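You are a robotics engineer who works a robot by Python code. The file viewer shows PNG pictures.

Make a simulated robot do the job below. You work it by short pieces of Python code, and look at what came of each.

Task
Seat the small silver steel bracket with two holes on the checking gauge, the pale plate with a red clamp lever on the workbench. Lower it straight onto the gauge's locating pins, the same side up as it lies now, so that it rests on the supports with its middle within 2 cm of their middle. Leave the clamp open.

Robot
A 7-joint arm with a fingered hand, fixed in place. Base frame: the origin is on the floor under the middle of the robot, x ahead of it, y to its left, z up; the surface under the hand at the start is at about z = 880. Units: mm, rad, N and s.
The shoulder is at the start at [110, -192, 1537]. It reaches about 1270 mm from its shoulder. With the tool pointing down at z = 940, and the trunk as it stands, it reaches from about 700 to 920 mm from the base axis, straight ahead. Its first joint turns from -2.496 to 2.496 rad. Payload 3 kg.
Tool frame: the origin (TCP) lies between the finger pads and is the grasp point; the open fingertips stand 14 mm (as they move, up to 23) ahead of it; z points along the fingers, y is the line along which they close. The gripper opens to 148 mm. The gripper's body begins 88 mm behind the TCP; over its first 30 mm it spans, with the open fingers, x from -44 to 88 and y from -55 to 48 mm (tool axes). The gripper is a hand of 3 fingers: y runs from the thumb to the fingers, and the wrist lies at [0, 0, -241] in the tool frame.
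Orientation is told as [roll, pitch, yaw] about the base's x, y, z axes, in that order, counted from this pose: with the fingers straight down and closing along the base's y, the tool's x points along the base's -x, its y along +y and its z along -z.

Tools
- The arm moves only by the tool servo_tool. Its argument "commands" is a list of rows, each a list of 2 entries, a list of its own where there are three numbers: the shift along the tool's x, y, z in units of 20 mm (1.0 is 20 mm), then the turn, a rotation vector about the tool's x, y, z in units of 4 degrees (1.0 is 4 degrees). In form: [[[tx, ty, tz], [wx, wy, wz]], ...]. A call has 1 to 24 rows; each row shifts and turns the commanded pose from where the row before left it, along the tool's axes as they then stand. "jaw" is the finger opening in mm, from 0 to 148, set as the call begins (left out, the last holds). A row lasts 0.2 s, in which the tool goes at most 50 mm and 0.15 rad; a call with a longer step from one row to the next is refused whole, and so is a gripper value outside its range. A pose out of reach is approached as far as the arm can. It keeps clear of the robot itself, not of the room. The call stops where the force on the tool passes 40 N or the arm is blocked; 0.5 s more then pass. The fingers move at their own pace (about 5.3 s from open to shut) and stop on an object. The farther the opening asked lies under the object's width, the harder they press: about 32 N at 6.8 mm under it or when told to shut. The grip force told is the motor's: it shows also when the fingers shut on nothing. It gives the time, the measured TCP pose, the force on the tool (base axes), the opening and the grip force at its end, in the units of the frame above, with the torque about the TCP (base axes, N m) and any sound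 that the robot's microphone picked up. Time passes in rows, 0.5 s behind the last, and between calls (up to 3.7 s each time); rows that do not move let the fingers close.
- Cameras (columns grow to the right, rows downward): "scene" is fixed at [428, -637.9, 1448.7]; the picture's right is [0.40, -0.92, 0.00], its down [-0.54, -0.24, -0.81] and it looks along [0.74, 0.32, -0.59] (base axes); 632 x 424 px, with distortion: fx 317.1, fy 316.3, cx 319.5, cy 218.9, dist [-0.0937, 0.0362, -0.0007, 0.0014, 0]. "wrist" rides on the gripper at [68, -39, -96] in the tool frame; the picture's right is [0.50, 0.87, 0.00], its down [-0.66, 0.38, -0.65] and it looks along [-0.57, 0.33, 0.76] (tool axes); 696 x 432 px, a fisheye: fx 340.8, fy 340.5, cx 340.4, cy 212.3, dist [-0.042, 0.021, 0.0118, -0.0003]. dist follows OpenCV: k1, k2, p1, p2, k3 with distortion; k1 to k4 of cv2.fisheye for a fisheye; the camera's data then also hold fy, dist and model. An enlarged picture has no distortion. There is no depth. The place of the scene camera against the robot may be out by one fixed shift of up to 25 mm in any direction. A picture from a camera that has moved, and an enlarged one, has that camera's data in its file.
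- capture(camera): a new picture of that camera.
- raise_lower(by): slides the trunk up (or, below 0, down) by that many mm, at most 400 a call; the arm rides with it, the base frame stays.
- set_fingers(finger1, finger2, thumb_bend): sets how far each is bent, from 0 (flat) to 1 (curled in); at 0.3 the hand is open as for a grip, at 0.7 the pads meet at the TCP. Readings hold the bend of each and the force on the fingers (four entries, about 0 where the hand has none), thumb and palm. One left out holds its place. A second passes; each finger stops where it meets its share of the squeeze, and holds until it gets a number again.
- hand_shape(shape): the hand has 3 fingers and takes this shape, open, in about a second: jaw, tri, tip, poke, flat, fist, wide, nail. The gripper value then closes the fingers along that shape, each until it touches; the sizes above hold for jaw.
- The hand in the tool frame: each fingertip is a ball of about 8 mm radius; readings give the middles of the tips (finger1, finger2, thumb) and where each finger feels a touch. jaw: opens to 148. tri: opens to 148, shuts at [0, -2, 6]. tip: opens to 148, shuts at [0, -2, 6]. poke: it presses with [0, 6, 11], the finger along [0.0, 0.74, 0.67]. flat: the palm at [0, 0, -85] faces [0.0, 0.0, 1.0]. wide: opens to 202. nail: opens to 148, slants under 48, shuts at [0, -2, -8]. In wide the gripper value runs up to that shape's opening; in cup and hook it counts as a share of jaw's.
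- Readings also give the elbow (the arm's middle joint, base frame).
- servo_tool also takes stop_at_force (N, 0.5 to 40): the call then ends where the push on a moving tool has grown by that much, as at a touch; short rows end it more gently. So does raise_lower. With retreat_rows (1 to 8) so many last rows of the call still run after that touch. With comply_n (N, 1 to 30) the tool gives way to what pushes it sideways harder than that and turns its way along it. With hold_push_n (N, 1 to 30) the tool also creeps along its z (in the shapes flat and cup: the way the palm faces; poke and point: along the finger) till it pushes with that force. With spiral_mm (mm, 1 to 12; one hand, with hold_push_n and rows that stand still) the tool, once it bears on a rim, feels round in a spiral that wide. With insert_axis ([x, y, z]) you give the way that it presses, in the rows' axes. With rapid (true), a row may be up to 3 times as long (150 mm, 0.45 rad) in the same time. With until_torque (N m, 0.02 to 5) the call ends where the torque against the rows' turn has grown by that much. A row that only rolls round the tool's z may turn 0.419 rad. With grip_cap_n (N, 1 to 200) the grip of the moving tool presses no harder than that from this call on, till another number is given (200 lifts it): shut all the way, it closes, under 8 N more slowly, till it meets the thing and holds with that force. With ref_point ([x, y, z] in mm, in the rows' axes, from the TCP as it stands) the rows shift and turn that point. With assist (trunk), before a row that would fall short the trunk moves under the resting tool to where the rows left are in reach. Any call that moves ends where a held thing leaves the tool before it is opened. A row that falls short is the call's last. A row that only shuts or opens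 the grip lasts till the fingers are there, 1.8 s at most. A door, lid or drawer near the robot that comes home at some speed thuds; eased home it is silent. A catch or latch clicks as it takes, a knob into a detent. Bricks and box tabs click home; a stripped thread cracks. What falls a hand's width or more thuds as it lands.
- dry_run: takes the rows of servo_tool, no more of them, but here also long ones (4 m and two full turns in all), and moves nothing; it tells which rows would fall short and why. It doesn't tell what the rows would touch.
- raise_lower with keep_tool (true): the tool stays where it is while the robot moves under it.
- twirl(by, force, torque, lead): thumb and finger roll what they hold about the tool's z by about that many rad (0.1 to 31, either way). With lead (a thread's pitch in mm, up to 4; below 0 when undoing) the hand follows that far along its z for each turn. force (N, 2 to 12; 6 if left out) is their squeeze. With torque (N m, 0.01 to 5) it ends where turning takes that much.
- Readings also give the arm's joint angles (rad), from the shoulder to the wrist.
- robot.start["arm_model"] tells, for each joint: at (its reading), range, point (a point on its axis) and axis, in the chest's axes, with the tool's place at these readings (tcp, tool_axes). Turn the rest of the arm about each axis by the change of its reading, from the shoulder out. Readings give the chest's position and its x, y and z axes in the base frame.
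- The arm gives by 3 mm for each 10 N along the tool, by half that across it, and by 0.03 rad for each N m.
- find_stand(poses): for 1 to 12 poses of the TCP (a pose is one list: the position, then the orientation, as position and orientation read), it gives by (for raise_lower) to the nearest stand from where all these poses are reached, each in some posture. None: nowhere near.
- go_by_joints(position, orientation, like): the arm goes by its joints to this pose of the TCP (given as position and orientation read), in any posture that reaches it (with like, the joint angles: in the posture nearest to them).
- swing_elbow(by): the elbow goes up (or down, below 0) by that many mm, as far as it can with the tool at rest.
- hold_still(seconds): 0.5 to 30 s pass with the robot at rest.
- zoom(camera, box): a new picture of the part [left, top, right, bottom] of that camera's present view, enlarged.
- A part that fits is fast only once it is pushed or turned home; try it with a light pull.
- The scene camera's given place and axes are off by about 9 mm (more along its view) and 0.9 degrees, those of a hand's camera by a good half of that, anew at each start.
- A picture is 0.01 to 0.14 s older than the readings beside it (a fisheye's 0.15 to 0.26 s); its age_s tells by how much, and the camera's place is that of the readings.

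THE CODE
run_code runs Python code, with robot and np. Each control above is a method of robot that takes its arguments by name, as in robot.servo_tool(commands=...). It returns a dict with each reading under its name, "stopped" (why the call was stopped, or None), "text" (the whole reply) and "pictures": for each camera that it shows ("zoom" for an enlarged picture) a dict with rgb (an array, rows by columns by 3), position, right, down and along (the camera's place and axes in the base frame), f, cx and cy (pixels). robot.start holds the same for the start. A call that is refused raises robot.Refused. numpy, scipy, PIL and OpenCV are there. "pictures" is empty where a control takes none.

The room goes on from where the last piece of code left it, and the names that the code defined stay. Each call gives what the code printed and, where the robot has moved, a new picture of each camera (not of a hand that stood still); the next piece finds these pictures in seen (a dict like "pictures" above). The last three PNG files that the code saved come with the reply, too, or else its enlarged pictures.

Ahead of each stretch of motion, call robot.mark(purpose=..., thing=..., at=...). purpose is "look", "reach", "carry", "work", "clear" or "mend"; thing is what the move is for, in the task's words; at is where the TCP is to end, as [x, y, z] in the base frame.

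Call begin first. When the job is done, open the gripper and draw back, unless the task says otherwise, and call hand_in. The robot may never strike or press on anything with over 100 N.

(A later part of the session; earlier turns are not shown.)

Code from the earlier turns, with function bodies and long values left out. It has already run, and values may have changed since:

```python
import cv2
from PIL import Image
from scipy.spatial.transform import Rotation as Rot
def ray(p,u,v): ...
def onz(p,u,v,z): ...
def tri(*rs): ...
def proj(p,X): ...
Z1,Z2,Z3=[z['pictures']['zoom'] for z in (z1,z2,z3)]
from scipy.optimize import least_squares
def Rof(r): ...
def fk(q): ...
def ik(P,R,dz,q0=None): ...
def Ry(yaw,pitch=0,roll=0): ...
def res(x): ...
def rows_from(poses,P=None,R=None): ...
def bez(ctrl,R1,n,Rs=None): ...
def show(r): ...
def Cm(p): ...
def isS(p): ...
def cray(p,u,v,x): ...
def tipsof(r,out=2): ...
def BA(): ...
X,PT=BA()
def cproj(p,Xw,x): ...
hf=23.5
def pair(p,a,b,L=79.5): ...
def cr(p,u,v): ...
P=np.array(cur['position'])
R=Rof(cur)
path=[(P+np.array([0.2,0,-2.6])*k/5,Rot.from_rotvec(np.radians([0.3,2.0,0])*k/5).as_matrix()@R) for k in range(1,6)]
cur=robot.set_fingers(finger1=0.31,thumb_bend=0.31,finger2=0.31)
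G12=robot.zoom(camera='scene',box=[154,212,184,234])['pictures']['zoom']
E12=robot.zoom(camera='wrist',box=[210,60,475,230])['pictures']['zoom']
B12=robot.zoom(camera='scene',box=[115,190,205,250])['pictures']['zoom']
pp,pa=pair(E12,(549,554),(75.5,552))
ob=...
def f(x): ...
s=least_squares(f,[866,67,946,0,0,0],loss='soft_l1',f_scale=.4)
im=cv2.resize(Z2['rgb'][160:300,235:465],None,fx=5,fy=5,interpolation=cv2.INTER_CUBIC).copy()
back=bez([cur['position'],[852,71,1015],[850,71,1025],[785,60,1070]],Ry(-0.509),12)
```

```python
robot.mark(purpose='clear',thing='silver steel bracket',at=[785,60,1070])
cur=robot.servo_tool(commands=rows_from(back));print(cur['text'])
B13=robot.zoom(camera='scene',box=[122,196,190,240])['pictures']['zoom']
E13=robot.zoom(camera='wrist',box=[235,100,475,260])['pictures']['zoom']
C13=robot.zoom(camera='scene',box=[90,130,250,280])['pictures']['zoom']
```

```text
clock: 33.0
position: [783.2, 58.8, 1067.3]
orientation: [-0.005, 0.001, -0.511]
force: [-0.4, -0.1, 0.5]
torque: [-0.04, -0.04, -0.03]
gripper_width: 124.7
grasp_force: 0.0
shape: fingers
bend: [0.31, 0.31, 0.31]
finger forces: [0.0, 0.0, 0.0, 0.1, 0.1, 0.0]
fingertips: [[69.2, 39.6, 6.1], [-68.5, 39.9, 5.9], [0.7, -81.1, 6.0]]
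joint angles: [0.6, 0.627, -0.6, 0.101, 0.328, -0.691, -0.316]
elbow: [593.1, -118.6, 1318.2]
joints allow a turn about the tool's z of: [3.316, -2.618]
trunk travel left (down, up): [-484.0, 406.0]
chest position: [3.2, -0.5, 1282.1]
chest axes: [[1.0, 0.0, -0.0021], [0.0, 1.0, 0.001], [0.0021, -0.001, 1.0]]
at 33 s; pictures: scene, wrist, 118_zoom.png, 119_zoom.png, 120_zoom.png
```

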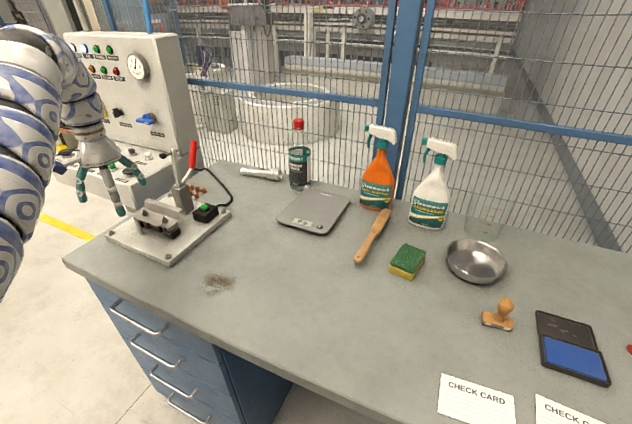

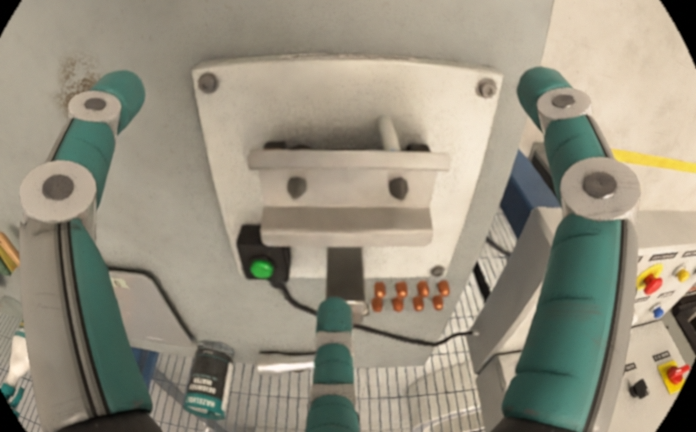

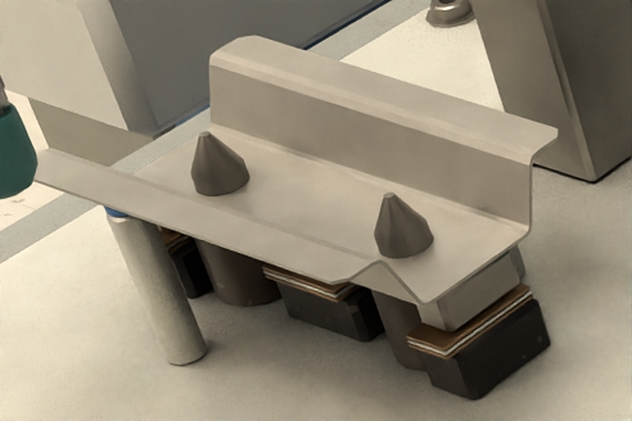

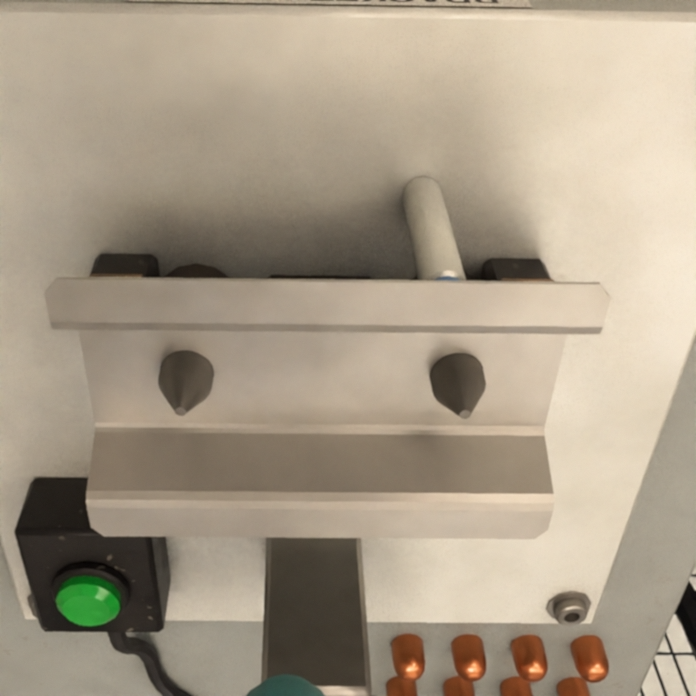

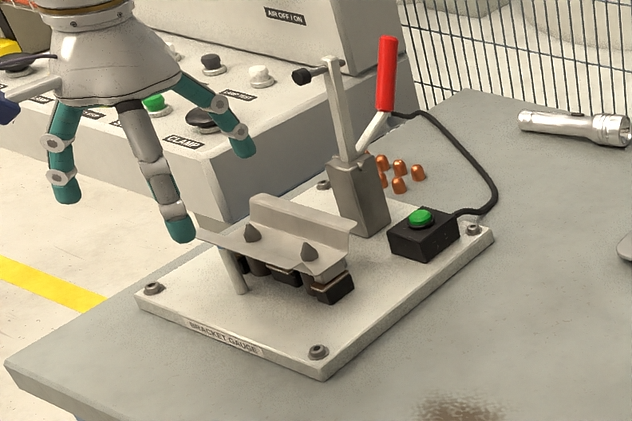

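Request:
hand_in()

```text
Handed in.
```

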